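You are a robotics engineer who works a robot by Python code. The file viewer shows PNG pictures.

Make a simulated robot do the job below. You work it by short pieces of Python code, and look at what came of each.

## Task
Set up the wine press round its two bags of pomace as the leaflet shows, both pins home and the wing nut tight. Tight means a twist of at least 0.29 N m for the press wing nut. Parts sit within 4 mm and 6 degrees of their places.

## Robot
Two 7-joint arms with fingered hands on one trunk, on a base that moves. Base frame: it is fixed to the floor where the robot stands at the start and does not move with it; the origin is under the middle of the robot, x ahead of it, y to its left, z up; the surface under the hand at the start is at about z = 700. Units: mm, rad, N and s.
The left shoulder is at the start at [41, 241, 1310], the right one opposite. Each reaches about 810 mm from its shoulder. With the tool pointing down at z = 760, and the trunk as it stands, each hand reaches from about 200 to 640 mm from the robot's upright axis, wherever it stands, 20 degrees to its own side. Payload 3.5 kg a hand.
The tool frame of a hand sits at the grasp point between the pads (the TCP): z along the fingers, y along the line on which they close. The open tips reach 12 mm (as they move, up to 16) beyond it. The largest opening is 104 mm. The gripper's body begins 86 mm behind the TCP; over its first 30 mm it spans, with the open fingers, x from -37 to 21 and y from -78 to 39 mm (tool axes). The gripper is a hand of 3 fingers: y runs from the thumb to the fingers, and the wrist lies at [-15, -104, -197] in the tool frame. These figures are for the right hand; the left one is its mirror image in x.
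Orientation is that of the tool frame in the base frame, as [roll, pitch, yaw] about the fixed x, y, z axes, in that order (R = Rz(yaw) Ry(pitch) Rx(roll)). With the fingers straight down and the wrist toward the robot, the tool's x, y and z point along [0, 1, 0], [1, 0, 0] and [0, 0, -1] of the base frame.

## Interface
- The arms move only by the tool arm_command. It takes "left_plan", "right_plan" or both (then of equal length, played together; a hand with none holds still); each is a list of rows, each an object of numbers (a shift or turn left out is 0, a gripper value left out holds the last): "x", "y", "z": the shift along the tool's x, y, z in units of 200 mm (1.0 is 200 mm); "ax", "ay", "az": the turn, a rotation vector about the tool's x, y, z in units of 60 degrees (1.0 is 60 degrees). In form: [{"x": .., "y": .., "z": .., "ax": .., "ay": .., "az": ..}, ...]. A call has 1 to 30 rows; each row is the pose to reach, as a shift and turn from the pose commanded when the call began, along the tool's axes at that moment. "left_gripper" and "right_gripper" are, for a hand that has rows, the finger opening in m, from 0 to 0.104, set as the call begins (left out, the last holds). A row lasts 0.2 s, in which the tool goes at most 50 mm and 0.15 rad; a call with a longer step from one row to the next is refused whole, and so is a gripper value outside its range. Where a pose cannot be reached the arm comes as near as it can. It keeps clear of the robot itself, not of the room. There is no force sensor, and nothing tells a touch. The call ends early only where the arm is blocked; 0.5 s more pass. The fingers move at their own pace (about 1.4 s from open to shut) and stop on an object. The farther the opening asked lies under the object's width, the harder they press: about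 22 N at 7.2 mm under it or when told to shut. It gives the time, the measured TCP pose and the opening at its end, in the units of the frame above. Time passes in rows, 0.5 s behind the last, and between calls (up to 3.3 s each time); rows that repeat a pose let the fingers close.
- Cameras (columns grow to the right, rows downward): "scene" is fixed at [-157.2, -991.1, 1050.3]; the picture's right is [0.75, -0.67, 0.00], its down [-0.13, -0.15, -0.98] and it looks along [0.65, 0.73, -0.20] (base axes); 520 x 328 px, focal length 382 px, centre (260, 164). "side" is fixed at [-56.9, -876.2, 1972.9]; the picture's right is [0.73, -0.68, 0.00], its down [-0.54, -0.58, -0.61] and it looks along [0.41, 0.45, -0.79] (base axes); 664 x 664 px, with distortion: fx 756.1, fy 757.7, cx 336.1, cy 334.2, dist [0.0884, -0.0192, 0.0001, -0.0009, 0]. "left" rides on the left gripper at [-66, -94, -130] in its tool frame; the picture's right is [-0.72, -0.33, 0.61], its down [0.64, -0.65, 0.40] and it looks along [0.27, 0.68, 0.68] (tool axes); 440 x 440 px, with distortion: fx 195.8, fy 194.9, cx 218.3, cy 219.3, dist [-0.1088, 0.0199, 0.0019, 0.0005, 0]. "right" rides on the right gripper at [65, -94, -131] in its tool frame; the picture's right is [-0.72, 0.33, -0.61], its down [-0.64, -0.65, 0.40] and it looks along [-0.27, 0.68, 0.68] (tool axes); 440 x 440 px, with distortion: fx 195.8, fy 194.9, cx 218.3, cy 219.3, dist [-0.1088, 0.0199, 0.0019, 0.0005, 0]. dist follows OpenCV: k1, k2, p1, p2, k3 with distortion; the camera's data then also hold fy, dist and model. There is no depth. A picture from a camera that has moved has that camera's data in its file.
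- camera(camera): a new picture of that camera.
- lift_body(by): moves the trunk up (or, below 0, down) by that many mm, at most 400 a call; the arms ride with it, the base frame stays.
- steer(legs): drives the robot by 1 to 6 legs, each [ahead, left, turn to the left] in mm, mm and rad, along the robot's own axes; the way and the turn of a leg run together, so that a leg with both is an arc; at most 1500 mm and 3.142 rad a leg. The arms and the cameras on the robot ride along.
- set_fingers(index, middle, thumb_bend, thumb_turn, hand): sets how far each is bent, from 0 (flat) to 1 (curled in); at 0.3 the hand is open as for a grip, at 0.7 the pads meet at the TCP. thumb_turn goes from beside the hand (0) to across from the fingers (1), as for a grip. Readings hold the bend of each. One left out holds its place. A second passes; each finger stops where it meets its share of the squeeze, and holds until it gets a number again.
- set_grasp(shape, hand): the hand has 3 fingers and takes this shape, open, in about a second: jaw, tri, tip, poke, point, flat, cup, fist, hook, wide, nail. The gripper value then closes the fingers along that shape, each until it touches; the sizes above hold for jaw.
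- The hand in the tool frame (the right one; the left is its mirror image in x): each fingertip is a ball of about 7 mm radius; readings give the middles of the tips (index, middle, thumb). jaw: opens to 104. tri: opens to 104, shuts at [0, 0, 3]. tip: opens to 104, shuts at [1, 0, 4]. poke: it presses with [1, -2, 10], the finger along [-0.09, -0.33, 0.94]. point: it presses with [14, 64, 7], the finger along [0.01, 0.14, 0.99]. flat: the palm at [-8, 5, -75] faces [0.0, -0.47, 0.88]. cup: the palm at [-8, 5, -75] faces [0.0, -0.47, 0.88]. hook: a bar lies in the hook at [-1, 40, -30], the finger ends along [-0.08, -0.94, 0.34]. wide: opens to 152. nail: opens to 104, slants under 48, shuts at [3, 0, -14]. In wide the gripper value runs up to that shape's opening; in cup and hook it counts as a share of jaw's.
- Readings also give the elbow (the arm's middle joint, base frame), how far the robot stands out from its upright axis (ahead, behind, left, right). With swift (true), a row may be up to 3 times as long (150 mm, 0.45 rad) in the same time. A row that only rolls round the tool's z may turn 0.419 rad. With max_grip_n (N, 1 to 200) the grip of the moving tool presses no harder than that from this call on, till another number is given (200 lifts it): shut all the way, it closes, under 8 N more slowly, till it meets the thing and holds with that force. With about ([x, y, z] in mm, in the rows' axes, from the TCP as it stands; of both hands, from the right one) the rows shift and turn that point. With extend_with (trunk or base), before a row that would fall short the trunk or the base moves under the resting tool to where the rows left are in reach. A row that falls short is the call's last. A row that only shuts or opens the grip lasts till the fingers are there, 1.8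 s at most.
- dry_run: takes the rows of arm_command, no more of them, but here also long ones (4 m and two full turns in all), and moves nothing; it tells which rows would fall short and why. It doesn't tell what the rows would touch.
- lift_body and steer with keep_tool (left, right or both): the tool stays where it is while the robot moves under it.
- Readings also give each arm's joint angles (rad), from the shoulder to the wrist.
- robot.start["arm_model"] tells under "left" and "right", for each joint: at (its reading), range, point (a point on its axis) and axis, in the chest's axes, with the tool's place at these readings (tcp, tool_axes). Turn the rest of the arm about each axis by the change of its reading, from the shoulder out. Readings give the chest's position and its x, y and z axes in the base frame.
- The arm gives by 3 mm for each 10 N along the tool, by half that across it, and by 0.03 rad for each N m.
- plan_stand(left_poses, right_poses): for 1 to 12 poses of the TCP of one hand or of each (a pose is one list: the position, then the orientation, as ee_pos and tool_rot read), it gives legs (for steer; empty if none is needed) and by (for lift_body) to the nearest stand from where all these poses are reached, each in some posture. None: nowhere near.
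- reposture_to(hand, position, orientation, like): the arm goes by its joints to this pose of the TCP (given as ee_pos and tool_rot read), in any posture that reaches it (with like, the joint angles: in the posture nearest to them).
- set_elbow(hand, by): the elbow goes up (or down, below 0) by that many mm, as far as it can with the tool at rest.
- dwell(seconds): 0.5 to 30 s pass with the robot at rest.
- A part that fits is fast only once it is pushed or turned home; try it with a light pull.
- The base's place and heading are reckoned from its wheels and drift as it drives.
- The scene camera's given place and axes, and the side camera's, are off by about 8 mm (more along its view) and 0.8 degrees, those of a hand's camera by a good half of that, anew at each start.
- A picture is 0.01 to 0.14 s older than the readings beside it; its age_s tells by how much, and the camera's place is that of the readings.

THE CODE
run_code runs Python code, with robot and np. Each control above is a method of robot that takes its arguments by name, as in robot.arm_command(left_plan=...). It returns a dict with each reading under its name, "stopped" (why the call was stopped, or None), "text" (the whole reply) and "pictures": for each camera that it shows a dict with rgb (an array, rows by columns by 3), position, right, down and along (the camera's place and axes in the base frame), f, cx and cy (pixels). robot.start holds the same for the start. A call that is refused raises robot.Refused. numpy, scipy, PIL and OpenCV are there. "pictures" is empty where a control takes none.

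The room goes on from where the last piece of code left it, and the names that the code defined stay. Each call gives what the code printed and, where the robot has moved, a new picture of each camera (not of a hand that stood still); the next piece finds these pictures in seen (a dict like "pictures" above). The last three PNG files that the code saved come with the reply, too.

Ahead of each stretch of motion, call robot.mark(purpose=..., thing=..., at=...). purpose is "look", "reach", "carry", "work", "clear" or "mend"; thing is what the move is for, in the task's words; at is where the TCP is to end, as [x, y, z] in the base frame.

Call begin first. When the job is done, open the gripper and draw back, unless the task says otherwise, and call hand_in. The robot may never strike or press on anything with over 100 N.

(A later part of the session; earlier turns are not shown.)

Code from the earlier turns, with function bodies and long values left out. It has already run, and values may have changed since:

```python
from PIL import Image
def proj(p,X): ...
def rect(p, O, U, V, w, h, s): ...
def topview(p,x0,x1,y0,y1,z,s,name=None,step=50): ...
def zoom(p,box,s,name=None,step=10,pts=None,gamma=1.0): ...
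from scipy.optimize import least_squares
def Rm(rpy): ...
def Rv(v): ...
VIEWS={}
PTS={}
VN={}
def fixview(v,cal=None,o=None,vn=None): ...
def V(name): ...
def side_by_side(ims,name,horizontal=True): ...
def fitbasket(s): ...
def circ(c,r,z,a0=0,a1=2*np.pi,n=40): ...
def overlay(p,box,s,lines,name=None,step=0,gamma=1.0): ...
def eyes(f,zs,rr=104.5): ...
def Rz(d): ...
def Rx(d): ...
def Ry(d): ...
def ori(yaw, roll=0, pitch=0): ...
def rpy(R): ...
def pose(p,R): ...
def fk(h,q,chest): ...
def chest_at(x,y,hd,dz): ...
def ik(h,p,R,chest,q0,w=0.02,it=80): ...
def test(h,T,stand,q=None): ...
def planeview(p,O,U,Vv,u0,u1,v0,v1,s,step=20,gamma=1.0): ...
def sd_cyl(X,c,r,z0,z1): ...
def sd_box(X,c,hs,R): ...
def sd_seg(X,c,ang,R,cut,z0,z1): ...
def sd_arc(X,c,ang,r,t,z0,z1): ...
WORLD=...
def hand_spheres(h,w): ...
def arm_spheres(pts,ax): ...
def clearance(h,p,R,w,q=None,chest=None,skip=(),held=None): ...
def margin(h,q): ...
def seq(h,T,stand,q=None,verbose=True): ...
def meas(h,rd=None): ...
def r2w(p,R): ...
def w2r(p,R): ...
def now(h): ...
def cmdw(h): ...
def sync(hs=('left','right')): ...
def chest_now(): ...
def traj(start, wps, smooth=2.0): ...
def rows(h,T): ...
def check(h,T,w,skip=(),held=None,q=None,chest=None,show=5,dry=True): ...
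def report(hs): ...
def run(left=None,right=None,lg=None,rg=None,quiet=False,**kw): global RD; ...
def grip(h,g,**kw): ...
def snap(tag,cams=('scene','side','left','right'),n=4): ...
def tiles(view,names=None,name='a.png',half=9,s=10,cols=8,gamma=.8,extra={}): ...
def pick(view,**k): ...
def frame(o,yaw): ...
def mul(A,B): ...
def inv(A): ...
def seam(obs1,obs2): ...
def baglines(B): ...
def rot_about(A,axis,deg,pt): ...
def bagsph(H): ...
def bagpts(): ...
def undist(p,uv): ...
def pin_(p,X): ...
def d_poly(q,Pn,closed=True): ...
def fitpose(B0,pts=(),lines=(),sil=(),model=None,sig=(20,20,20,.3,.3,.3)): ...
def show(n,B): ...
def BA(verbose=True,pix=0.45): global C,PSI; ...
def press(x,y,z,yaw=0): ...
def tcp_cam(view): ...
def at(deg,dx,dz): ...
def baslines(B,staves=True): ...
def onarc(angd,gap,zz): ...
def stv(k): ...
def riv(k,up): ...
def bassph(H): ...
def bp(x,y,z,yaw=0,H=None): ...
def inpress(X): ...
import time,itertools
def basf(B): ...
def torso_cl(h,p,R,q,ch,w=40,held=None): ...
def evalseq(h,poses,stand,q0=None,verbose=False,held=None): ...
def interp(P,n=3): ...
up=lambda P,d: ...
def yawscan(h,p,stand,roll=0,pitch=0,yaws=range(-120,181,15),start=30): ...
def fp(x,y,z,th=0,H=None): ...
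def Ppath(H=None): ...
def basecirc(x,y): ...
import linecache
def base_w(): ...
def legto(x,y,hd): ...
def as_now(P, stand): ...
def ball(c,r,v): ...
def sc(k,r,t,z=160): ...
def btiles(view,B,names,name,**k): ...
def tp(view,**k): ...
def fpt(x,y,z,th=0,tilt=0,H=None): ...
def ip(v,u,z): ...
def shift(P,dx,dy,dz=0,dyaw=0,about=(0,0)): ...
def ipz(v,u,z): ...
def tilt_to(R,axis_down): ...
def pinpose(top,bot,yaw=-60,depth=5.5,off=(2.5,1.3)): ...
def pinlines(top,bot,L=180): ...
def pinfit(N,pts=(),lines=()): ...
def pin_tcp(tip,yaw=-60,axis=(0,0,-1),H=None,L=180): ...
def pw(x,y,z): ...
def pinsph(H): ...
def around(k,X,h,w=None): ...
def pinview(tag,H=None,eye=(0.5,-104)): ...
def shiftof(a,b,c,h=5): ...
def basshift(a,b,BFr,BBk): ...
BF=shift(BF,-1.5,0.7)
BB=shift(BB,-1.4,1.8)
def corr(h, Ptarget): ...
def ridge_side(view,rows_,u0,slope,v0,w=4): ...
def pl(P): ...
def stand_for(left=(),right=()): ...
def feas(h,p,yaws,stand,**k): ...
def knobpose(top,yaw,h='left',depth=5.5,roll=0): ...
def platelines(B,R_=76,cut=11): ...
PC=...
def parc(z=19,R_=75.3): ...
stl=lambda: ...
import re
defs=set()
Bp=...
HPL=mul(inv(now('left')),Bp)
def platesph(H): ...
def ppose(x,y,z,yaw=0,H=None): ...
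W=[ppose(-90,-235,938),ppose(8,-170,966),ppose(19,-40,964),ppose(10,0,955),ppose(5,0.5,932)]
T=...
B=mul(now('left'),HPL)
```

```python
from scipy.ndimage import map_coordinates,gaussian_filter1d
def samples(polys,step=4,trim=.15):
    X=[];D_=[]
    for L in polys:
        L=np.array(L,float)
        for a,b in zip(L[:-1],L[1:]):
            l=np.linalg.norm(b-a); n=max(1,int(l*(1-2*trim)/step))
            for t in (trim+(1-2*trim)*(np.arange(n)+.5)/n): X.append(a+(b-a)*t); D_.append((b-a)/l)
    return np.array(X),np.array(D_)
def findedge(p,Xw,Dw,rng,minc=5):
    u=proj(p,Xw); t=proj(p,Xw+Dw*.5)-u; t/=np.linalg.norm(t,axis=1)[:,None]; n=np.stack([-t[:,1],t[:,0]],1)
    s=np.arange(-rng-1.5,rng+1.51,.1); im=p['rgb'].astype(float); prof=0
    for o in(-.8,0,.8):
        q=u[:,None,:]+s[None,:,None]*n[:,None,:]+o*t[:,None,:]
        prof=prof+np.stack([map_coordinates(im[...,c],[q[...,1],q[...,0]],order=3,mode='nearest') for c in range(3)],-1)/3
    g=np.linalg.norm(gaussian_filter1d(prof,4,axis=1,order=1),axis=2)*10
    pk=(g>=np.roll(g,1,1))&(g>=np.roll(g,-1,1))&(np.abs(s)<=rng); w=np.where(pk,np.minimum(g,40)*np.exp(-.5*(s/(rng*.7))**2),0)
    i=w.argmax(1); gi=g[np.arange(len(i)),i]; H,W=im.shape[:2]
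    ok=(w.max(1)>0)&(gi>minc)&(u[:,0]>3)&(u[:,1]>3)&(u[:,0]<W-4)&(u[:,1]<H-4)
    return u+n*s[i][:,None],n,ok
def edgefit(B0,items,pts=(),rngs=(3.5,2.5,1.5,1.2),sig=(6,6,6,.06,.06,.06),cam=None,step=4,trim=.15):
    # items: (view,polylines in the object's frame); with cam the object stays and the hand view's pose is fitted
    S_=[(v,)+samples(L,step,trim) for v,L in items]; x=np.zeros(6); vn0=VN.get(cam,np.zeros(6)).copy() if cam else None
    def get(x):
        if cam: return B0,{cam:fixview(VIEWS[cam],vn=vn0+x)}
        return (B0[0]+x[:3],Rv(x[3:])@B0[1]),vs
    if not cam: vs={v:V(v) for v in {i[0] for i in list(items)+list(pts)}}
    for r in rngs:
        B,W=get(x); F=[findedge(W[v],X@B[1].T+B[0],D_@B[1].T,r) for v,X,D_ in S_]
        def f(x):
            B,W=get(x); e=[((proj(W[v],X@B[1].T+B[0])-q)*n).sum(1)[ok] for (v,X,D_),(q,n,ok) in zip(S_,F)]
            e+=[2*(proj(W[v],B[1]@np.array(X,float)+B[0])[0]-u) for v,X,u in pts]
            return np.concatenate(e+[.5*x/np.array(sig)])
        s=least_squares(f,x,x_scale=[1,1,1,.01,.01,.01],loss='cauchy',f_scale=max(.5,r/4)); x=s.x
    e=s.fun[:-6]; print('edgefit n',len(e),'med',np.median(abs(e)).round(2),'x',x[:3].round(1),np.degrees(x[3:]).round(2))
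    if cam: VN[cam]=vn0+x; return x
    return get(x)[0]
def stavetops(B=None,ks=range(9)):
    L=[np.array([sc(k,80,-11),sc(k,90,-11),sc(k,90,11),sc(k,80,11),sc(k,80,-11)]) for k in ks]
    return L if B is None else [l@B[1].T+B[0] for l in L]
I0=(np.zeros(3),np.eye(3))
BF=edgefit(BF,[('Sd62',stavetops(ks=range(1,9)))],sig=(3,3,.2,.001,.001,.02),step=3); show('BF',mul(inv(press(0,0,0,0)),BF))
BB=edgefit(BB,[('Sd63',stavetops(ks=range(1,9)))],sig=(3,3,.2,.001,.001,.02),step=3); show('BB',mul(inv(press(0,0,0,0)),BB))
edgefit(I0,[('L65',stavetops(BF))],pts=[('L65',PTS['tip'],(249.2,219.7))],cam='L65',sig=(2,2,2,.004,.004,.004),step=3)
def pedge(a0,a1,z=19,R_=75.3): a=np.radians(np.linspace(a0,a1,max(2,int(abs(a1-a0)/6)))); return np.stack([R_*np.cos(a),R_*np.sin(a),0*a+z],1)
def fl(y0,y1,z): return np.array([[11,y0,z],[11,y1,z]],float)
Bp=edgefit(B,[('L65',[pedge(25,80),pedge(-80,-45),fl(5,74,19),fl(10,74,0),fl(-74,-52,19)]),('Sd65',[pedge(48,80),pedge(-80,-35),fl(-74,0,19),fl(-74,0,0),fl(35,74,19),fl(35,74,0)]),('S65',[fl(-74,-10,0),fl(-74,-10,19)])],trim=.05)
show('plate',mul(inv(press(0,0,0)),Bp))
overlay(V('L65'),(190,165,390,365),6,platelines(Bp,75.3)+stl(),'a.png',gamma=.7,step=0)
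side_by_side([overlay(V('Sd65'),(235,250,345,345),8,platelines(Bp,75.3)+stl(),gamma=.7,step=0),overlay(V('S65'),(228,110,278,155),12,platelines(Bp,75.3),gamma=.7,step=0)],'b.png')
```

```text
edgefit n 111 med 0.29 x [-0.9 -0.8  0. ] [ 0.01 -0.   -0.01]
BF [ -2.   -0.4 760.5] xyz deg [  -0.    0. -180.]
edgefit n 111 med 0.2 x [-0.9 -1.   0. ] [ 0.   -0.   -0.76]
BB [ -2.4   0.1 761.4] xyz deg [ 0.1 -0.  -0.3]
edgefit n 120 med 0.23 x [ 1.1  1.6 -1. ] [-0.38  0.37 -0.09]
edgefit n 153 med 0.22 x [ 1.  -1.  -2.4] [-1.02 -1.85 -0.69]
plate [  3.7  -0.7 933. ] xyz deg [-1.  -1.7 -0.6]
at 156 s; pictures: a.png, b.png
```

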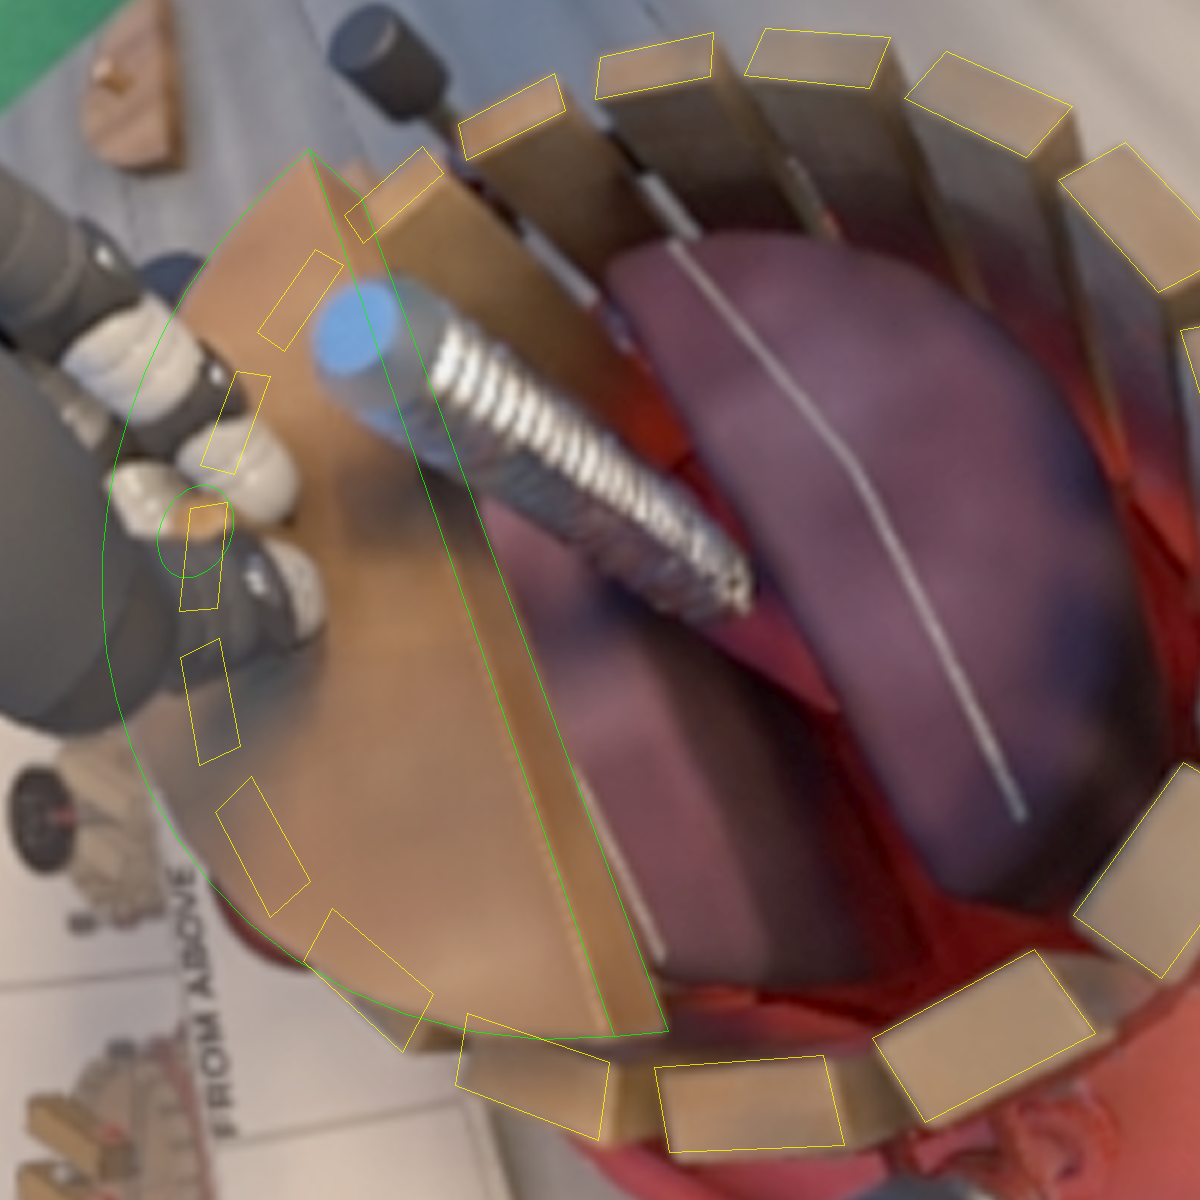

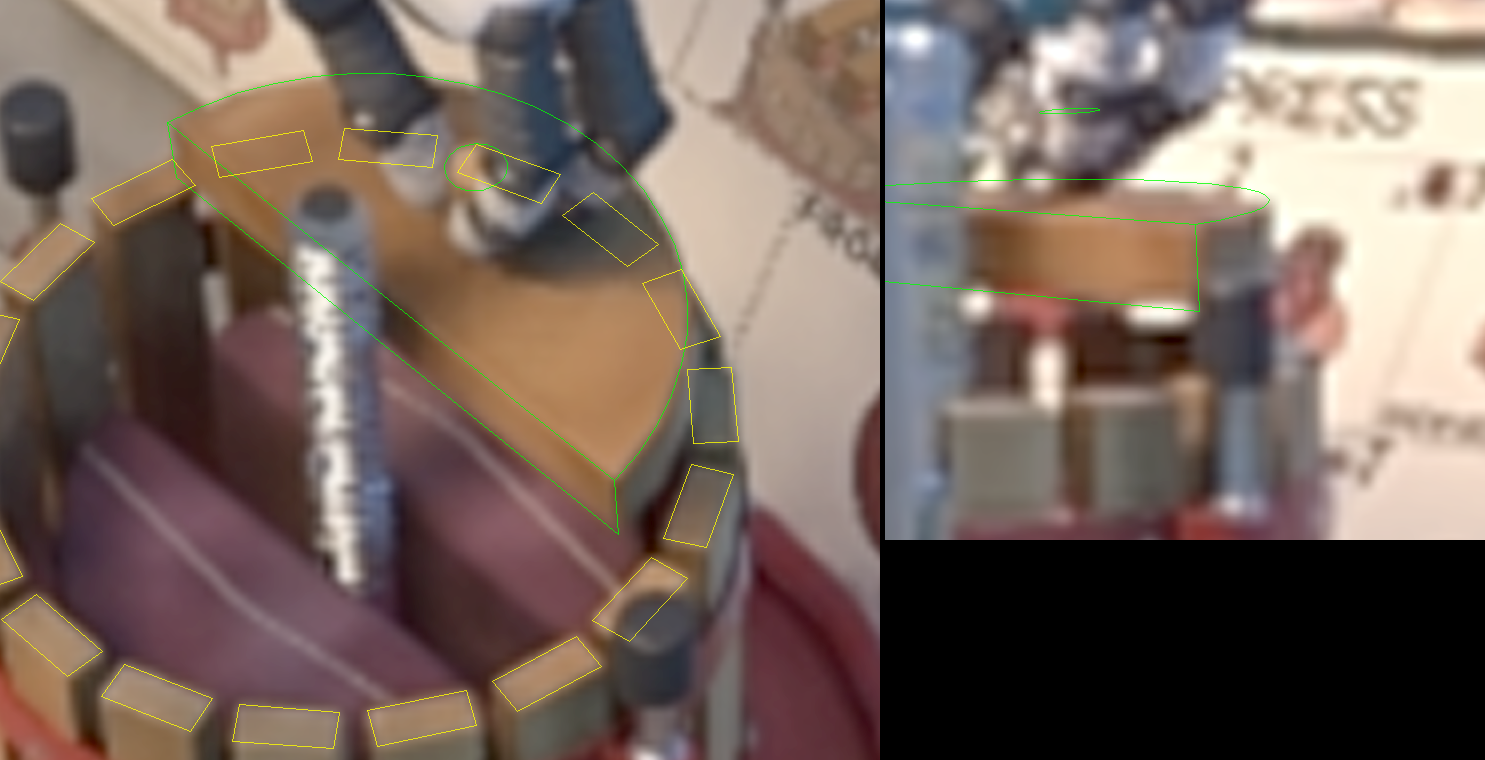

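```python
WORLD['basR']=basf(BF); WORLD['basB']=basf(BB)
HPL=mul(inv(cmdw('left')),Bp)
a=ppose(0.3,0.3,925); b=ppose(0.3,0.3,884)
T=traj(cmdw('left'),[(a[0],a[1],4,.015),(b[0],b[1],8)],smooth=1.5)
robot.mark(purpose='carry',thing='half plate',at=b[0].round(0).tolist())
run(left=T)
```

```text
left at [ 521.1 -166.1  919.5] off cmd [-1.6 -0.5  3.6] rot deg [-0.21 -0.07 -0.13] grip 4.9 q [ 1.46  1.53 -2.08  1.58  2.46 -0.66 -1.6 ] elbow [295.4, 10.8, 1289.9]
t 158.3 chest [56.9, -478.8, 1310.4] [34.3, -469.6, -0.353]
at 158 s; pictures: scene, left, side
```

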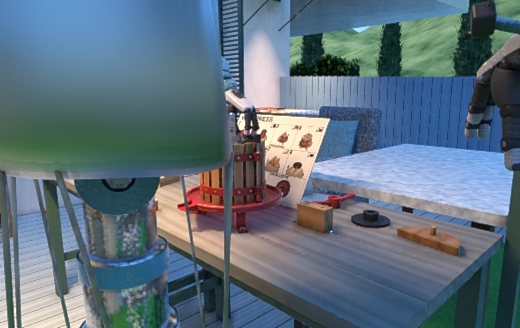

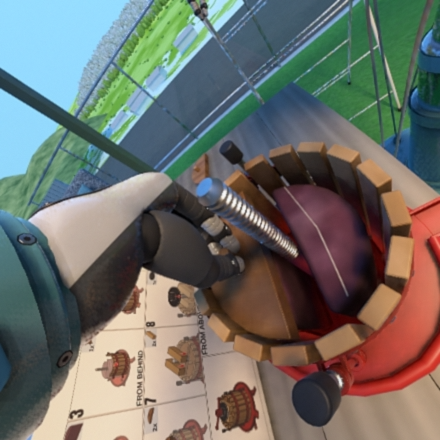

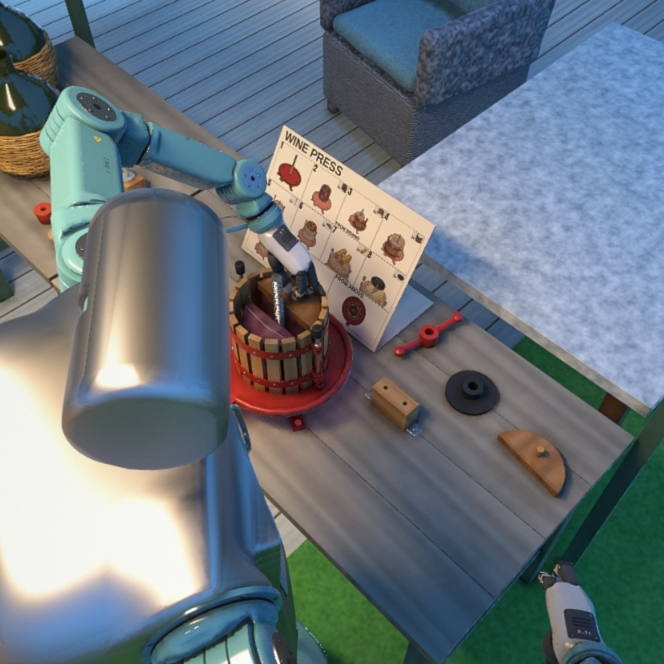

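```python
snap('66',('left','side','scene'))
B=mul(cmdw('left'),HPL)
edgefit(I0,[('L66',stavetops(BF)+stavetops(BB,(0,7,8)))],cam='L66',sig=(2,2,2,.004,.004,.004),step=3)
Bp2=edgefit(B,[('L66',[fl(-74,-30,19),fl(10,60,19),fl(10,60,0),pedge(-80,-45)]),('Sd66',[pedge(55,80),pedge(-40,-20),fl(-50,-5,19),fl(-30,-5,0),fl(35,74,19),fl(35,74,0)])],trim=.05)
show('plate',mul(inv(press(0,0,0)),Bp2))
overlay(V('L66'),(190,130,390,345),5.5,platelines(Bp2,75.3)+stl(),'a.png',gamma=.7,step=0)
side_by_side([overlay(V('Sd66'),(235,250,345,345),9,platelines(Bp2,75.3),gamma=.7,step=0)],'b.png')
side_by_side([zoom(V(k),(205,180,320,345),5,gamma=.7,step=10) for k in('L65','L66')],'c.png')
```

```text
edgefit n 152 med 0.31 x [-1.  -1.4  0.1] [ 0.19 -0.35 -0.1 ]
edgefit n 77 med 0.24 x [-1.  -3.2  5.1] [4.89 4.42 1.48]
plate [ -0.8  -2.9 889.1] xyz deg [5.1 4.2 1.7]
at 158 s; pictures: a.png, b.png, c.png
```

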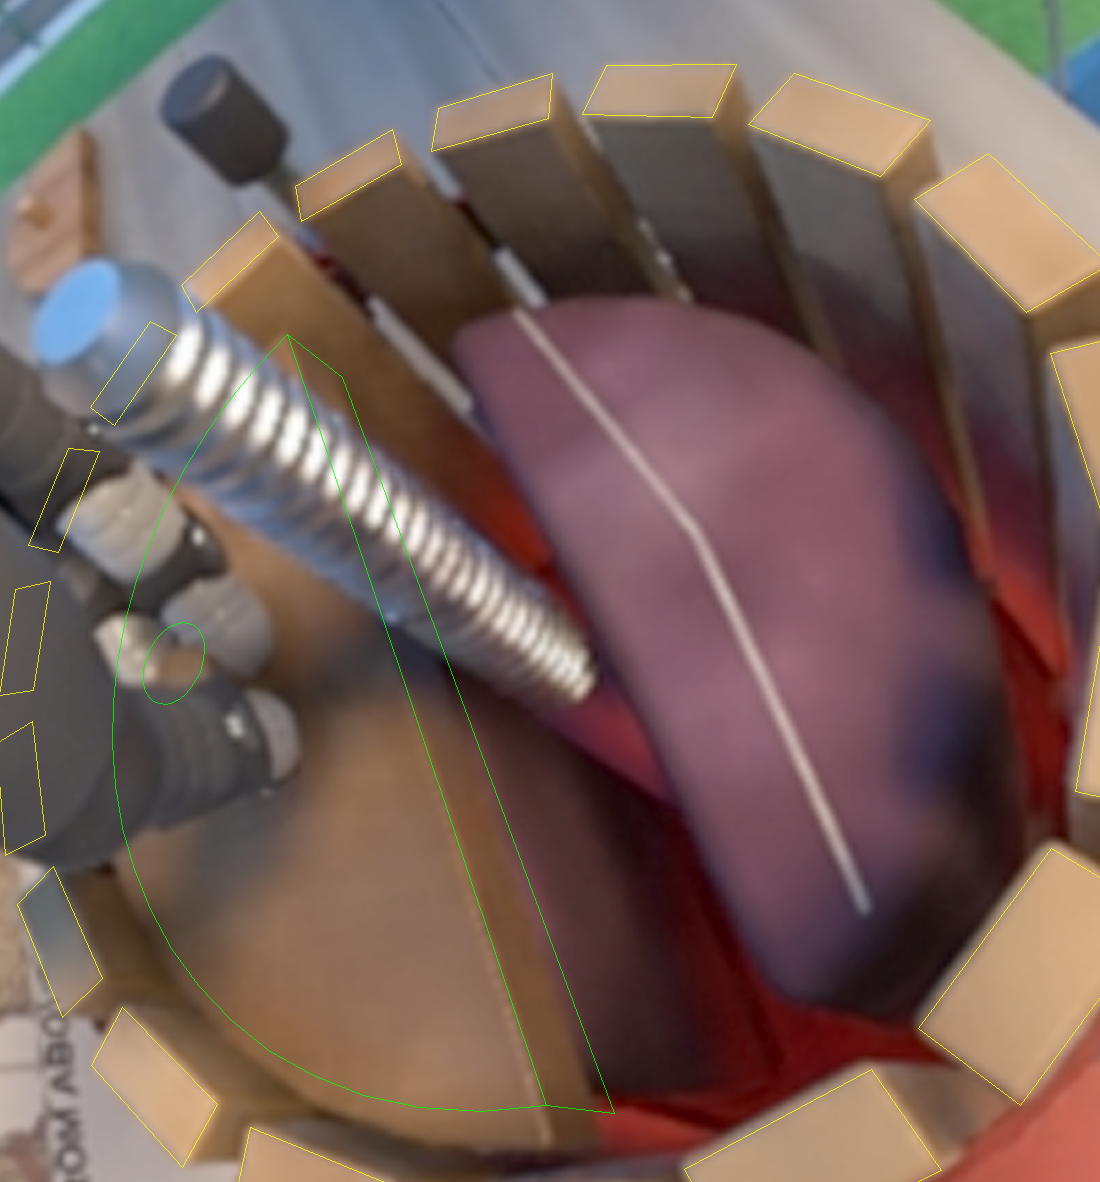

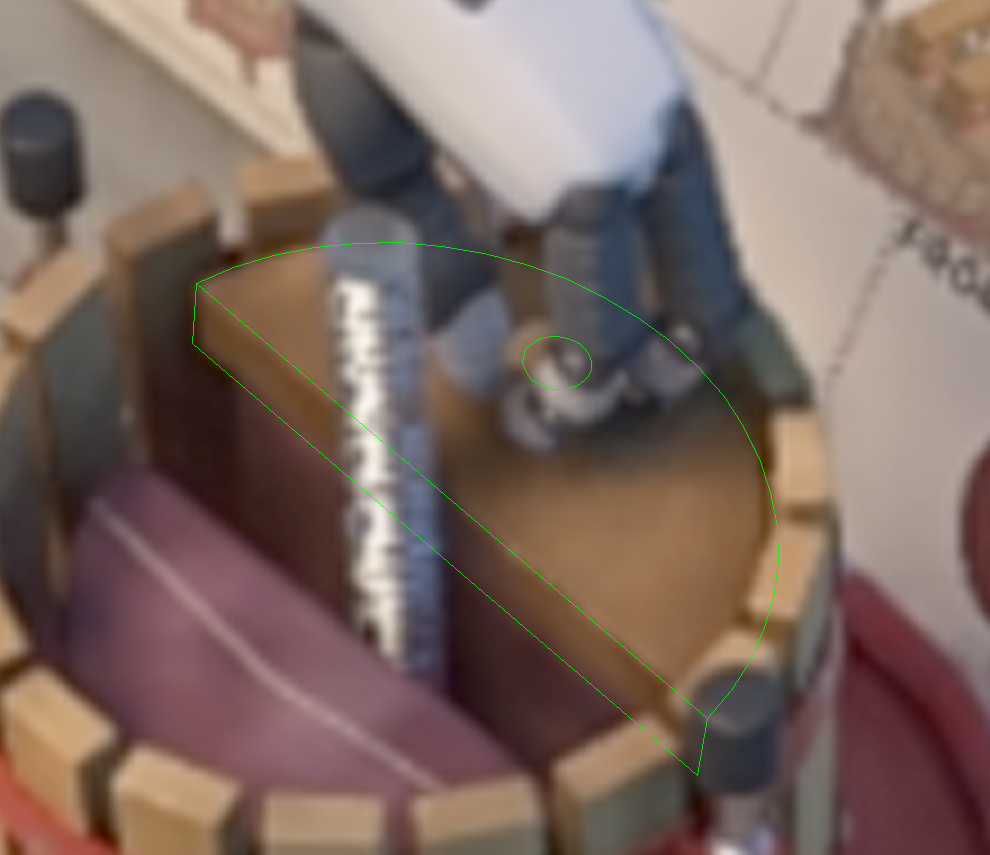

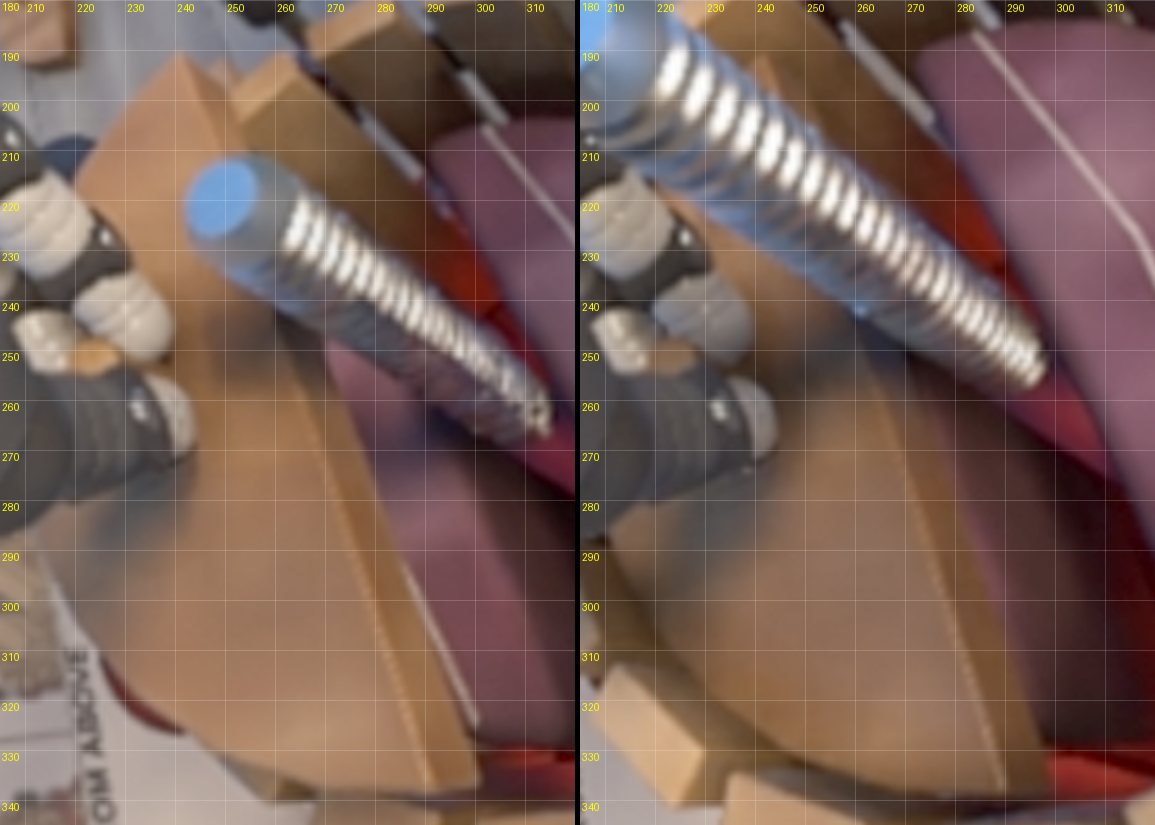

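```python
Bp2=edgefit(B,[('L66',[fl(10,70,19),fl(10,60,0),pedge(25,78)]),('Sd66',[pedge(60,80),fl(-50,-5,19),fl(35,74,19),fl(35,74,0)])],pts=[('L66',PC['At'],(242,190.5)),('L66',PC['Bt'],(289.7,338.7))],trim=.05,sig=(3,3,3,.03,.03,.03))
show('plate',mul(inv(press(0,0,0)),Bp2))
overlay(V('L66'),(190,170,330,350),6,platelines(Bp2,75.3),'a.png',gamma=.6,step=0)
side_by_side([overlay(V('Sd66'),(245,260,335,345),8,platelines(Bp2,75.3),gamma=.6,step=0),zoom(V('Sd66'),(245,260,335,345),8,gamma=.6,step=0)],'b.png')
```

```text
edgefit n 71 med 0.29 x [-1.1  0.3  5.3] [1.81 4.23 0.07]
plate [ -0.8   0.7 889.3] xyz deg [1.9 4.2 0.1]
at 158 s; pictures: a.png, b.png
```

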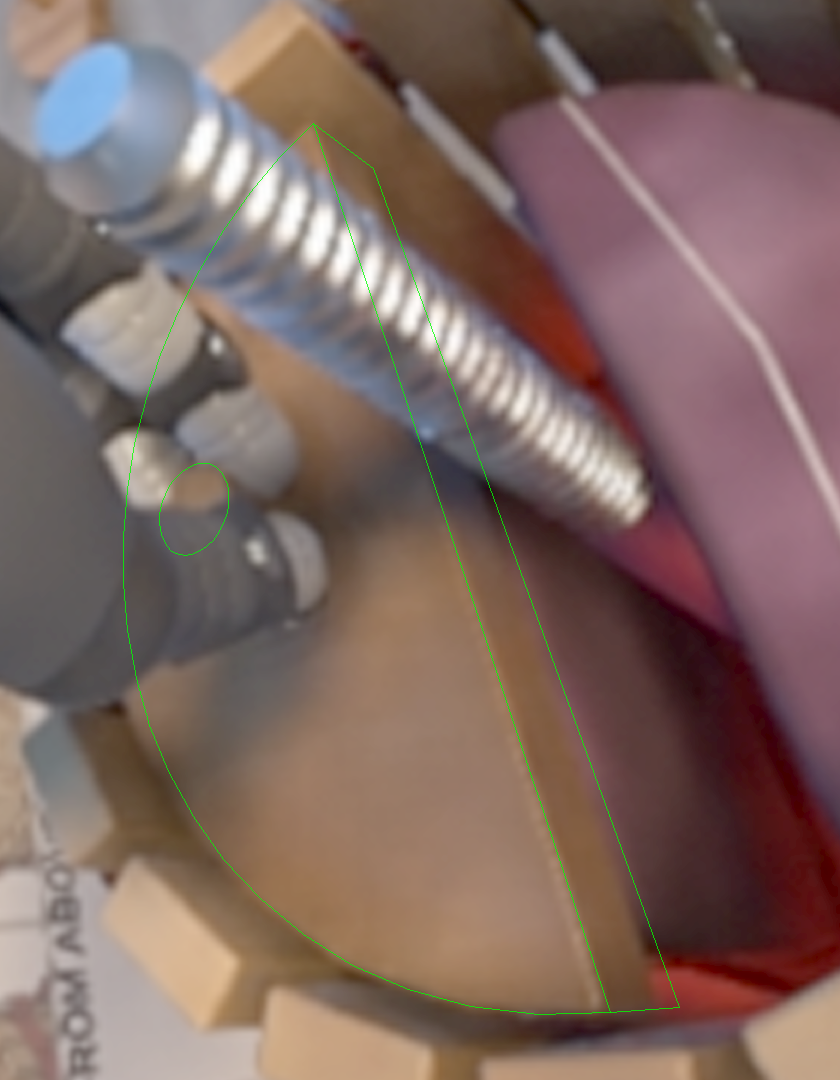

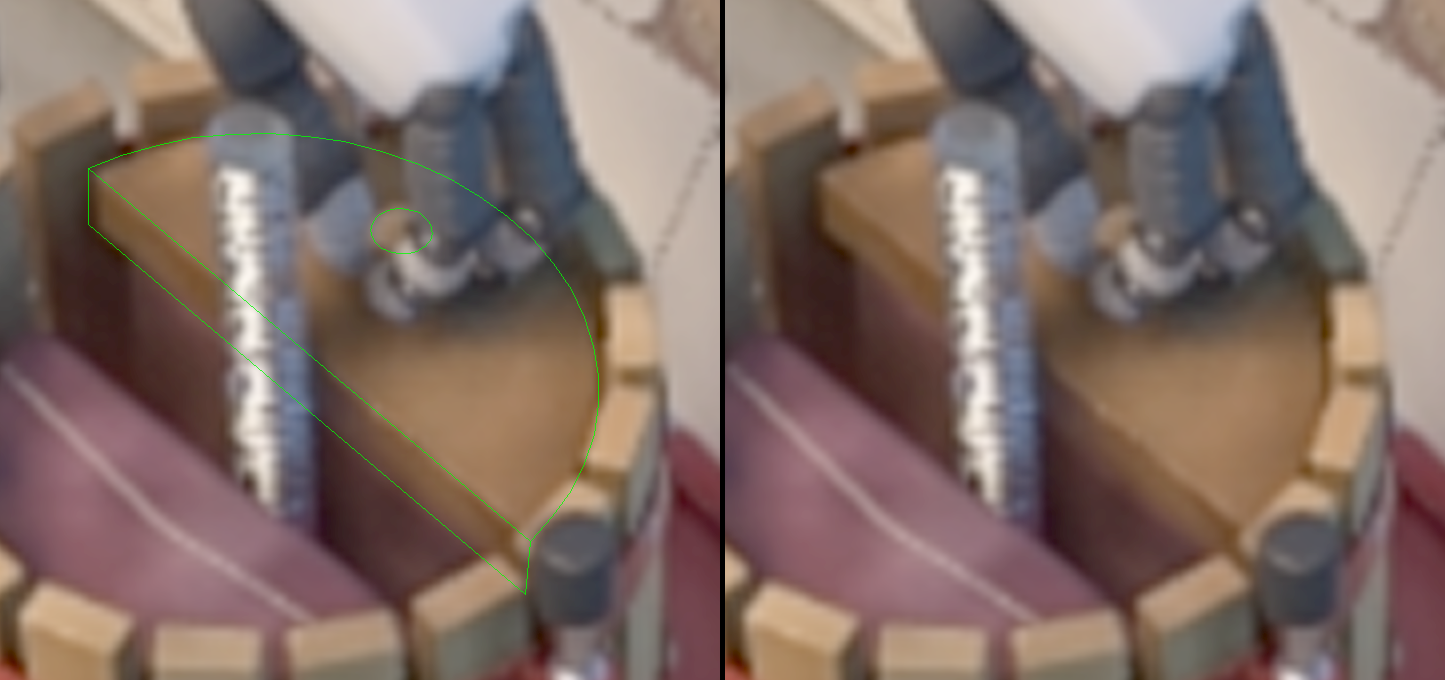

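```python
Bp2=fitpose(B,pts=[('L66',PC['At'],(242,190.5)),('L66',PC['Bt'],(289.7,338.7)),('L66',PC['Bb'],(298.7,337.5)),('Sd66',PC['Bt'],(257.0,281.5)),('Sd66',PC['K'],(294.8,288.9))],lines=[('Sd66',fl(-80,80,19),[(291.9,310.6),(308.1,325.0)]),('L66',parc(),[(211,288),(225,312.5),(250,332.5),(275,338.5)]),('Sd66',parc(),[(267,277.8),(319.3,302)])])
show('plate',mul(inv(press(0,0,0)),Bp2))
for n,X in list(PC.items())+[('apex',np.array([75.3,0,0]))]: print(n,inpress(Bp2[1]@X+Bp2[0]).round(1))
for n in ('BAGB','BAGF','Bb_','bagB','bagF'):
    if n in globals(): print(n,globals()[n])
```

```text
res [ 0.1 -0.3 -0.1 -0.1  0.5  0.4  0.3  0.   0.5 -0.   0.4 -0.  -0.1 -0.5  0.5 -0.1  0.1 -0.6]
plate [  1.8  -0.  887. ] xyz deg [ 1.  -0.3 -0.9]
At [ 11.5 -75.  904.8]
Ab [ 11.6 -74.7 885.8]
Bt [ 14.   74.  907.3]
Bb [ 14.1  74.3 888.3]
K [ 41.6  -1.3 926.2]
apex [ 77.1  -1.2 887.4]
at 158 s; pictures: none, as the robot has not moved
```

```python
side_by_side([topview(V(k),660,760,-730,-550,720.3,4.2,step=20) for k in('Sd66','L47')],'a.png')
ch=chest_at(80,-100,15,-220)
for yaw in(100,112,125,135):
    for roll in(0,-8,-15,8,15):
        R=ori(yaw,roll); p=knobpose(pw(-41,0,925.5),yaw,'right',roll=roll)[0]
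        c=clearance('right',p,R,26,skip=('bagB','bagF'))
        print(yaw,roll,[(k[0]+'-'+k[1],round(v)) for k,v in sorted(c.items(),key=lambda a:a[1])[:3]],(p+R@[-15,-104,-197]).round())
```

```text
100 0 [('hand-spindle', 6), ('fingers-basR', 16), ('fingers-spindle', 25)] [ 473. -271. 1117.]
100 -8 [('fingers-basR', 14), ('hand-spindle', 17), ('fingers-spindle', 25)] [ 445. -276. 1117.]
100 -15 [('fingers-basR', 12), ('fingers-spindle', 25), ('hand-spindle', 26)] [ 421. -280. 1114.]
100 8 [('hand-spindle', -1), ('fingers-spindle', 17), ('fingers-basR', 18)] [ 500. -266. 1113.]
100 15 [('hand-spindle', -6), ('fingers-spindle', 10), ('fingers-basR', 19)] [ 523. -262. 1107.]
112 0 [('hand-spindle', 8), ('fingers-basR', 13), ('fingers-spindle', 21)] [ 493. -263. 1117.]
112 -8 [('fingers-basR', 11), ('hand-spindle', 17), ('fingers-spindle', 25)] [ 467. -273. 1117.]
112 -15 [('fingers-basR', 9), ('fingers-spindle', 25), ('hand-spindle', 27)] [ 445. -282. 1114.]
112 8 [('hand-spindle', 1), ('fingers-spindle', 11), ('fingers-basR', 15)] [ 519. -252. 1113.]
112 15 [('hand-spindle', -3), ('fingers-spindle', 3), ('fingers-basR', 16)] [ 541. -243. 1107.]
125 0 [('hand-spindle', 9), ('fingers-basR', 11), ('fingers-spindle', 14)] [ 512. -249. 1117.]
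125 -8 [('fingers-basR', 9), ('hand-spindle', 17), ('fingers-spindle', 20)] [ 490. -265. 1117.]
125 -15 [('fingers-basR', 8), ('fingers-spindle', 20), ('hand-spindle', 25)] [ 470. -279. 1114.]
125 8 [('hand-spindle', 3), ('fingers-spindle', 4), ('fingers-basR', 13)] [ 535. -233. 1113.]
125 15 [('fingers-spindle', -5), ('hand-spindle', 0), ('fingers-basR', 14)] [ 555. -219. 1107.]
135 0 [('fingers-spindle', 9), ('hand-spindle', 9), ('fingers-basR', 10)] [ 525. -235. 1117.]
135 -8 [('fingers-basR', 8), ('hand-spindle', 16), ('fingers-spindle', 17)] [ 505. -255. 1117.]
135 -15 [('fingers-basR', 7), ('fingers-spindle', 17), ('hand-spindle', 24)] [ 488. -272. 1114.]
135 8 [('fingers-spindle', -2), ('hand-spindle', 5), ('fingers-basR', 11)] [ 545. -216. 1113.]
135 15 [('fingers-spindle', -11), ('hand-spindle', 4), ('fingers-basR', 12)] [ 561. -199. 1107.]
at 158 s; pictures: a.png
```

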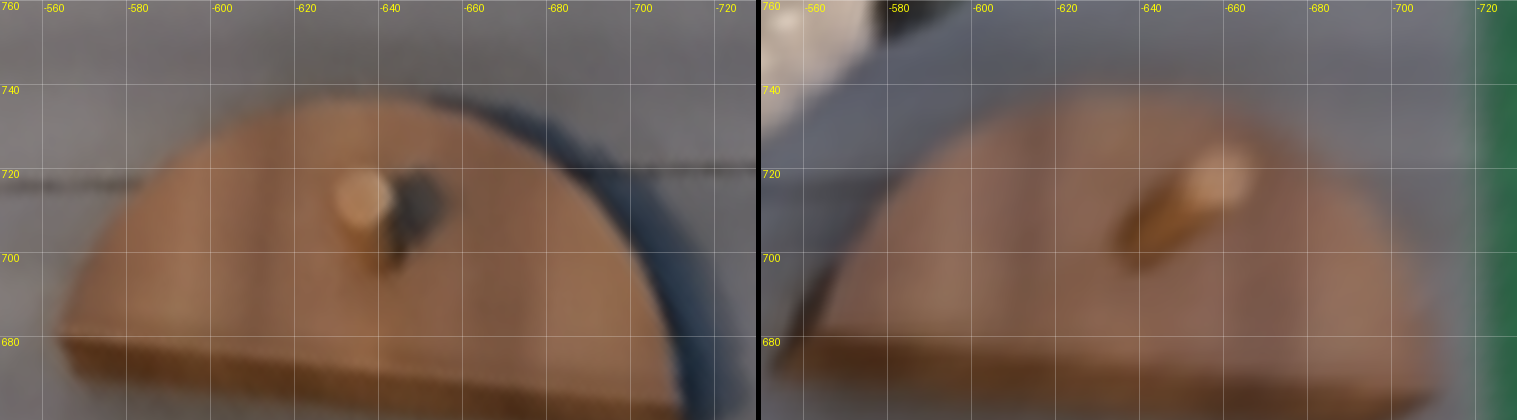

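```python
lu_=(PTS['TL']-PTS['TR']); LW=np.linalg.norm(lu_); lu_/=LW; lv_=(PTS['TR']-PTS['BR']); LH=np.linalg.norm(lv_); lv_/=LH
print(LW,LH)
def leaf(view,a0,a1,b0,b1,s): # a from the left edge, b from the top edge
    return Image.fromarray(rect(V(view),PTS['TL']-lu_*a0-lv_*b0,-lu_,-lv_,a1-a0,b1-b0,s))
side_by_side([leaf(k,0,LW,0,LH,1.7) for k in('L66','L37')],'a.png')
side_by_side([leaf(k,215,315,128,215,7.5) for k in('L66','L65')],'b.png')
side_by_side([leaf(k,300,385,220,295,7) for k in('L55','L36','L47')],'c.png')
```

```text
419.7242781471802 299.7693195017725
at 158 s; pictures: a.png, b.png, c.png
```

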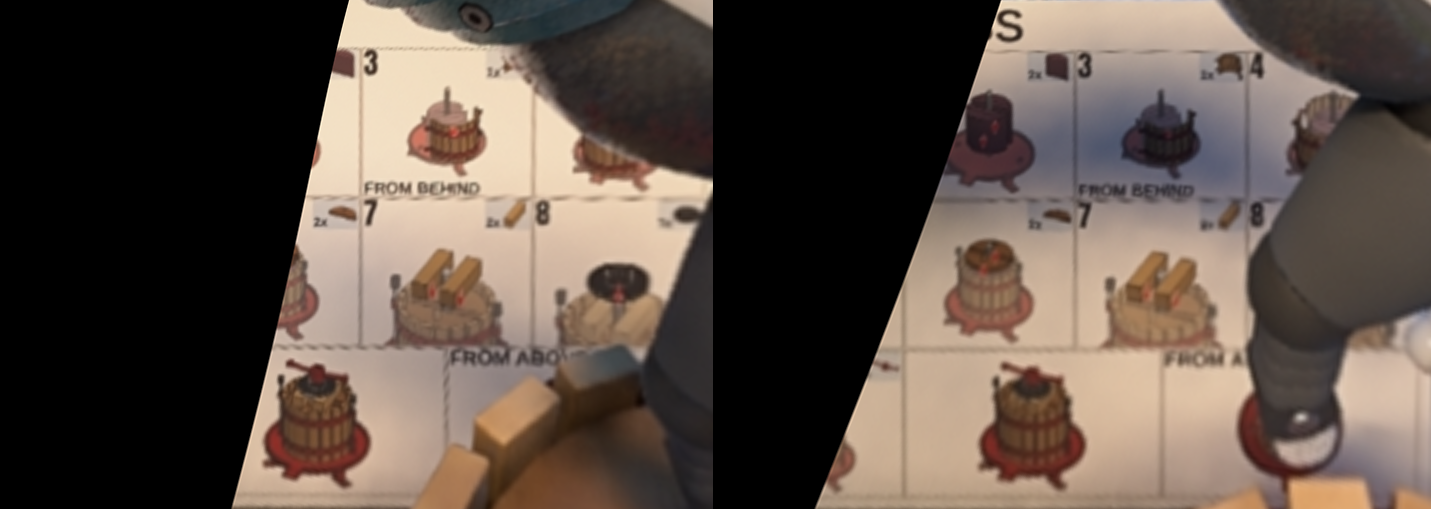

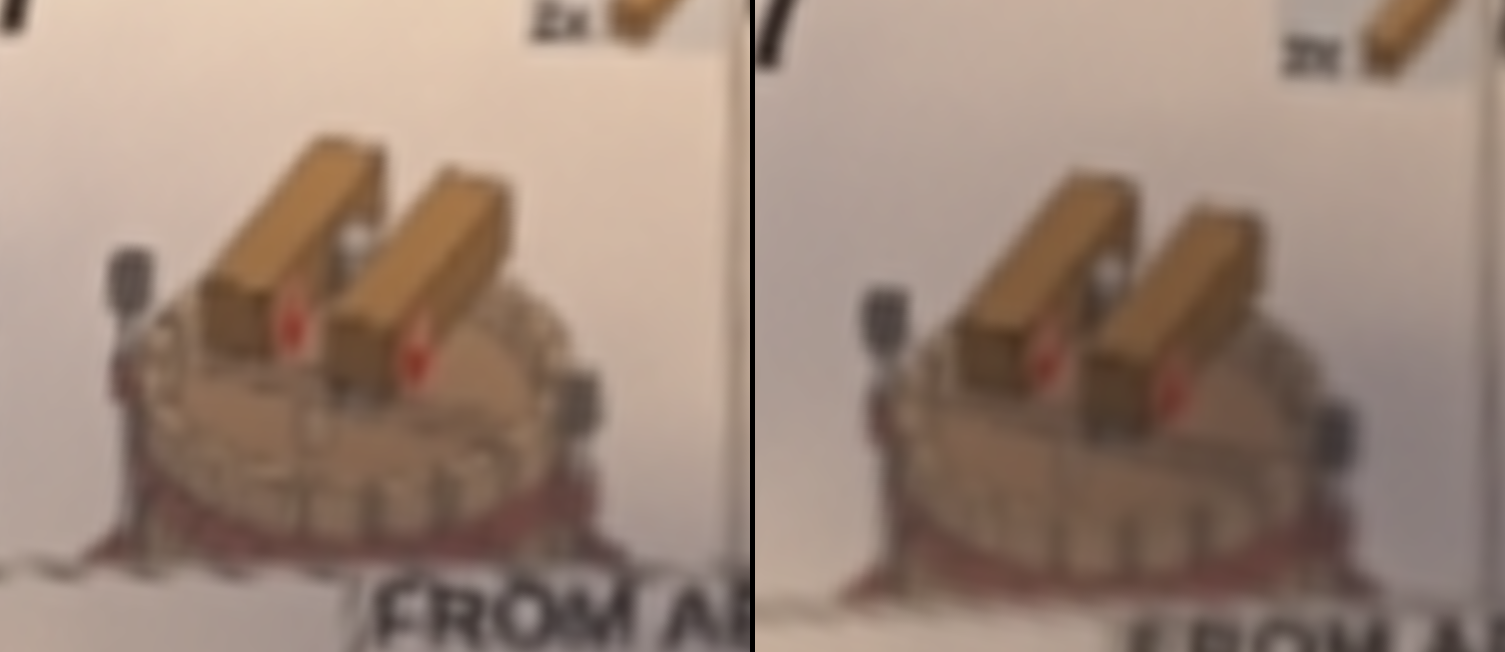

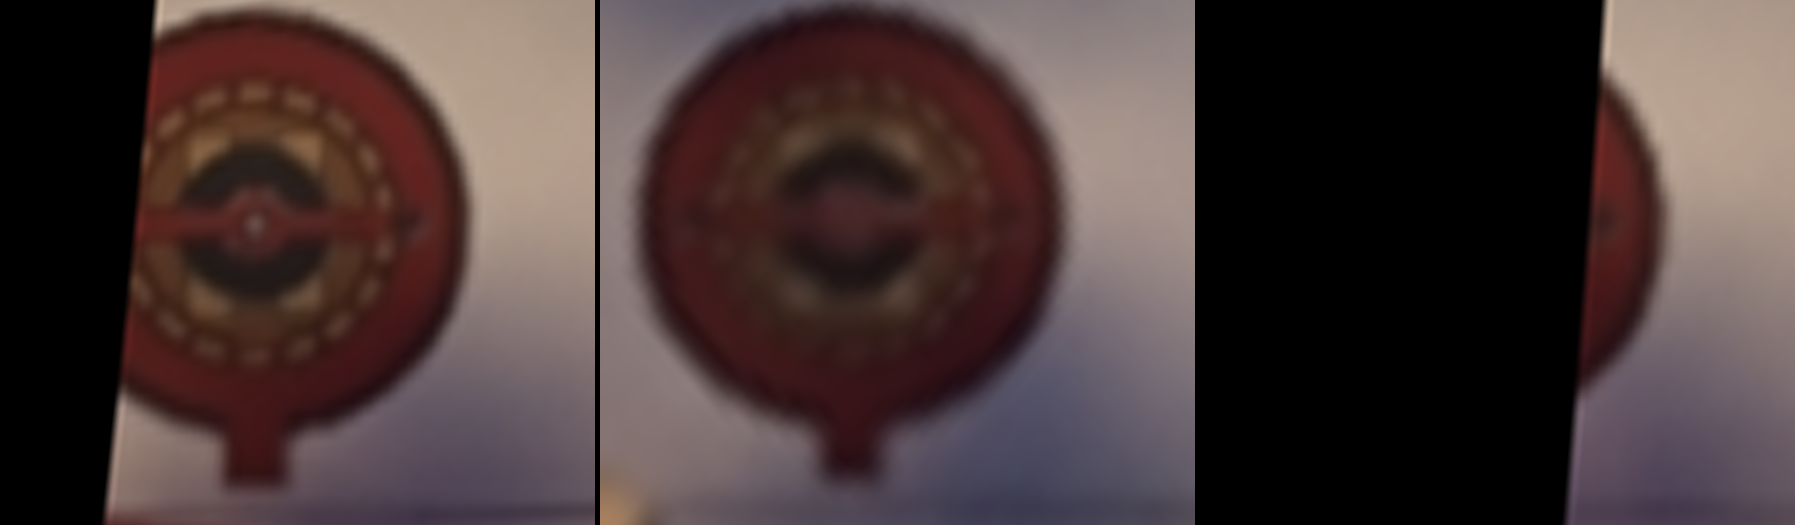

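```python
def score(h,poses,stand,q0=None):
    e,m,t,sw,q=evalseq(h,poses,stand,q0); return round(min(m*150-e*5,t,(575-sw)*1.5))
JR={'pl2':[((701,-640,790),ori(-63,-6)),((701,-640,734),ori(-63,-6))],'plF':[((442,-169,965),ori(125,-6)),((442,-169,918),ori(125,-6))],'disc':[((724,-462,718),ori(10))],'nut':[((757,-314,724),ori(65,-10))],'top':[((483,-169,1020),ori(y)) for y in(120,75,30)]}
JL={'b1':[((334,80,728),ori(-88))],'b2':[((538,315,728),ori(19.5))],'bp':[((483,-140,934),ori(2)),((483,-198,1040),ori(2))]}
res=[]
for x,y,hd,dz in itertools.product((60,85),(-170,-130,-90),(5,14,23),(-220,-170)):
    s={k:score('right',v,(x,y,hd,dz)) for k,v in JR.items()}; s.update({k:score('left',v,(x,y,hd,dz)) for k,v in JL.items()})
    res.append((min(s.values()),(x,y,hd,dz),s))
for r in sorted(res,key=lambda r:-r[0])[:10]: print(r)
```

```text
(21, (60, -170, 23, -220), {'pl2': 55, 'plF': 58, 'disc': 130, 'nut': 62, 'top': 30, 'b1': 78, 'b2': 85, 'bp': 21})
(18, (60, -170, 23, -170), {'pl2': 54, 'plF': 58, 'disc': 109, 'nut': 35, 'top': 19, 'b1': 83, 'b2': 58, 'bp': 18})
(8, (85, -170, 23, -170), {'pl2': 65, 'plF': 44, 'disc': 141, 'nut': 69, 'top': 8, 'b1': 84, 'b2': 88, 'bp': 19})
(8, (85, -130, 23, -220), {'pl2': 57, 'plF': 35, 'disc': 132, 'nut': 92, 'top': 8, 'b1': 81, 'b2': 90, 'bp': 8})
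(7, (85, -90, 14, -170), {'pl2': 9, 'plF': 53, 'disc': 70, 'nut': 13, 'top': 7, 'b1': 73, 'b2': 96, 'bp': 8})
(4, (60, -130, 23, -220), {'pl2': 59, 'plF': 50, 'disc': 123, 'nut': 57, 'top': 19, 'b1': 81, 'b2': 85, 'bp': 4})
(4, (60, -130, 23, -170), {'pl2': 34, 'plF': 50, 'disc': 93, 'nut': 30, 'top': 8, 'b1': 86, 'b2': 82, 'bp': 4})
(0, (60, -90, 14, -220), {'pl2': 0, 'plF': 66, 'disc': 66, 'nut': 4, 'top': 31, 'b1': 69, 'b2': 94, 'bp': 7})
(-12, (60, -170, 14, -170), {'pl2': 16, 'plF': 79, 'disc': 69, 'nut': -12, 'top': 41, 'b1': 88, 'b2': 102, 'bp': 4})
(-12, (60, -130, 14, -170), {'pl2': -2, 'plF': 74, 'disc': 56, 'nut': -12, 'top': 29, 'b1': 90, 'b2': 97, 'bp': 12})
at 158 s; pictures: none, as the robot has not moved
```

```python
res=[]
for x,y,hd,dz in itertools.product((55,72),(-230,-200,-170),(21,27),(-200,-150)):
    s={k:score('right',v,(x,y,hd,dz)) for k,v in JR.items()}; s.update({k:score('left',v,(x,y,hd,dz)) for k,v in JL.items()})
    res.append((min(s.values()),(x,y,hd,dz),s))
for r in sorted(res,key=lambda r:-r[0])[:8]: print(r)
S3=(60,-195,24,-180)
evalseq('left',JL['bp']+JL['b1']+JL['b2'],S3,verbose=True)
evalseq('right',JR['pl2']+interp([((701,-640,790),ori(-63,-6)),((640,-480,900),ori(0,-6)),((540,-350,990),ori(60,-6)),((430,-230,1000),ori(120,-6))],2)+JR['plF'],S3,verbose=True)
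```

```text
(23, (55, -200, 21, -200), {'pl2': 59, 'plF': 73, 'disc': 121, 'nut': 34, 'top': 42, 'b1': 78, 'b2': 59, 'bp': 23})
(23, (55, -170, 21, -200), {'pl2': 56, 'plF': 66, 'disc': 113, 'nut': 34, 'top': 32, 'b1': 80, 'b2': 80, 'bp': 23})
(23, (72, -230, 27, -200), {'pl2': 42, 'plF': 57, 'disc': 129, 'nut': 88, 'top': 32, 'b1': 72, 'b2': 23, 'bp': 31})
(22, (55, -200, 27, -200), {'pl2': 53, 'plF': 57, 'disc': 135, 'nut': 65, 'top': 28, 'b1': 75, 'b2': 25, 'bp': 22})
(21, (72, -200, 27, -200), {'pl2': 47, 'plF': 48, 'disc': 133, 'nut': 89, 'top': 21, 'b1': 76, 'b2': 46, 'bp': 25})
(18, (72, -200, 21, -150), {'pl2': 62, 'plF': 64, 'disc': 111, 'nut': 29, 'top': 26, 'b1': 84, 'b2': 50, 'bp': 18})
(17, (55, -230, 21, -200), {'pl2': 53, 'plF': 80, 'disc': 127, 'nut': 32, 'top': 53, 'b1': 74, 'b2': 37, 'bp': 17})
(17, (72, -230, 21, -150), {'pl2': 66, 'plF': 73, 'disc': 117, 'nut': 27, 'top': 38, 'b1': 81, 'b2': 28, 'bp': 17})
0 [ 483 -140  934] e 0.0 m 0.21 torso 101 sw 415 [ 1.16 -0.1  -1.14  1.76  0.51 -1.8   1.02] [ 267.   96. 1006.]
1 [ 483 -198 1040] e 0.0 m 0.17 torso 95 sw 454 [ 1.66 -0.23 -1.24  1.55  0.95 -1.73  1.25] [ 298.   66. 1148.]
2 [334  80 728] e 0.0 m 0.83 torso 177 sw 430 [ 1.09  0.78 -1.51  1.68  1.79 -1.02 -1.28] [ 103.  295. 1011.]
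3 [538 315 728] e 0.0 m 0.87 torso 217 sw 547 [ 1.21  0.54 -1.49  0.9   1.06 -0.64  0.5 ] [ 174.  257. 1021.]
0 [ 701 -640  790] e 0.0 m 0.42 torso 212 sw 507 [ 0.53  0.6   0.36  1.23 -0.26 -1.59  0.87] [ 388. -510.  925.]
1 [ 701 -640  734] e 0.0 m 0.58 torso 202 sw 526 [ 0.51  0.55  0.37  1.09 -0.3  -1.43  0.93] [ 383. -500.  915.]
2 [ 701 -640  790] e 0.0 m 0.43 torso 207 sw 507 [ 0.55  0.56  0.41  1.23 -0.32 -1.57  0.83] [ 390. -500.  921.]
3 [ 670. -560.  845.] e 0.0 m 0.29 torso 186 sw 413 [ 0.36  0.51  0.44  1.77 -0.05 -1.72  0.4 ] [ 349. -506.  891.]
4 [ 640. -480.  900.] e 0.0 m 0.19 torso 205 sw 352 [ 0.3   0.63  0.38  2.05  0.39 -1.82  0.2 ] [ 343. -540.  905.]
5 [ 590. -415.  945.] e 0.0 m 0.29 torso 252 sw 310 [ 0.19  0.94  0.34  2.22  0.96 -1.7   0.19] [ 340. -610.  964.]
6 [ 540. -350.  990.] e 0.0 m 0.24 torso 228 sw 298 [ 0.33  1.22  0.16  2.27  1.44 -1.48  0.02] [ 358. -641. 1042.]
7 [ 485. -290.  995.] e 0.0 m 0.23 torso 208 sw 294 [ 0.72  1.23 -0.28  2.29  1.71 -1.41 -0.28] [ 388. -624. 1061.]
8 [ 430. -230. 1000.] e 0.0 m 0.27 torso 161 sw 303 [ 1.04  0.99 -0.6   2.25  1.86 -1.52 -0.53] [ 440. -558. 1050.]
9 [ 442 -169  965] e 0.0 m 0.41 torso 174 sw 339 [ 1.13  0.82 -0.84  2.1   1.74 -1.45 -0.62] [ 463. -508. 1041.]
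10 [ 442 -169  918] e 0.0 m 0.41 torso 174 sw 338 [ 1.07  0.86 -0.93  2.11  1.67 -1.34 -0.69] [ 453. -520. 1030.]
at 158 s; pictures: none, as the robot has not moved
```

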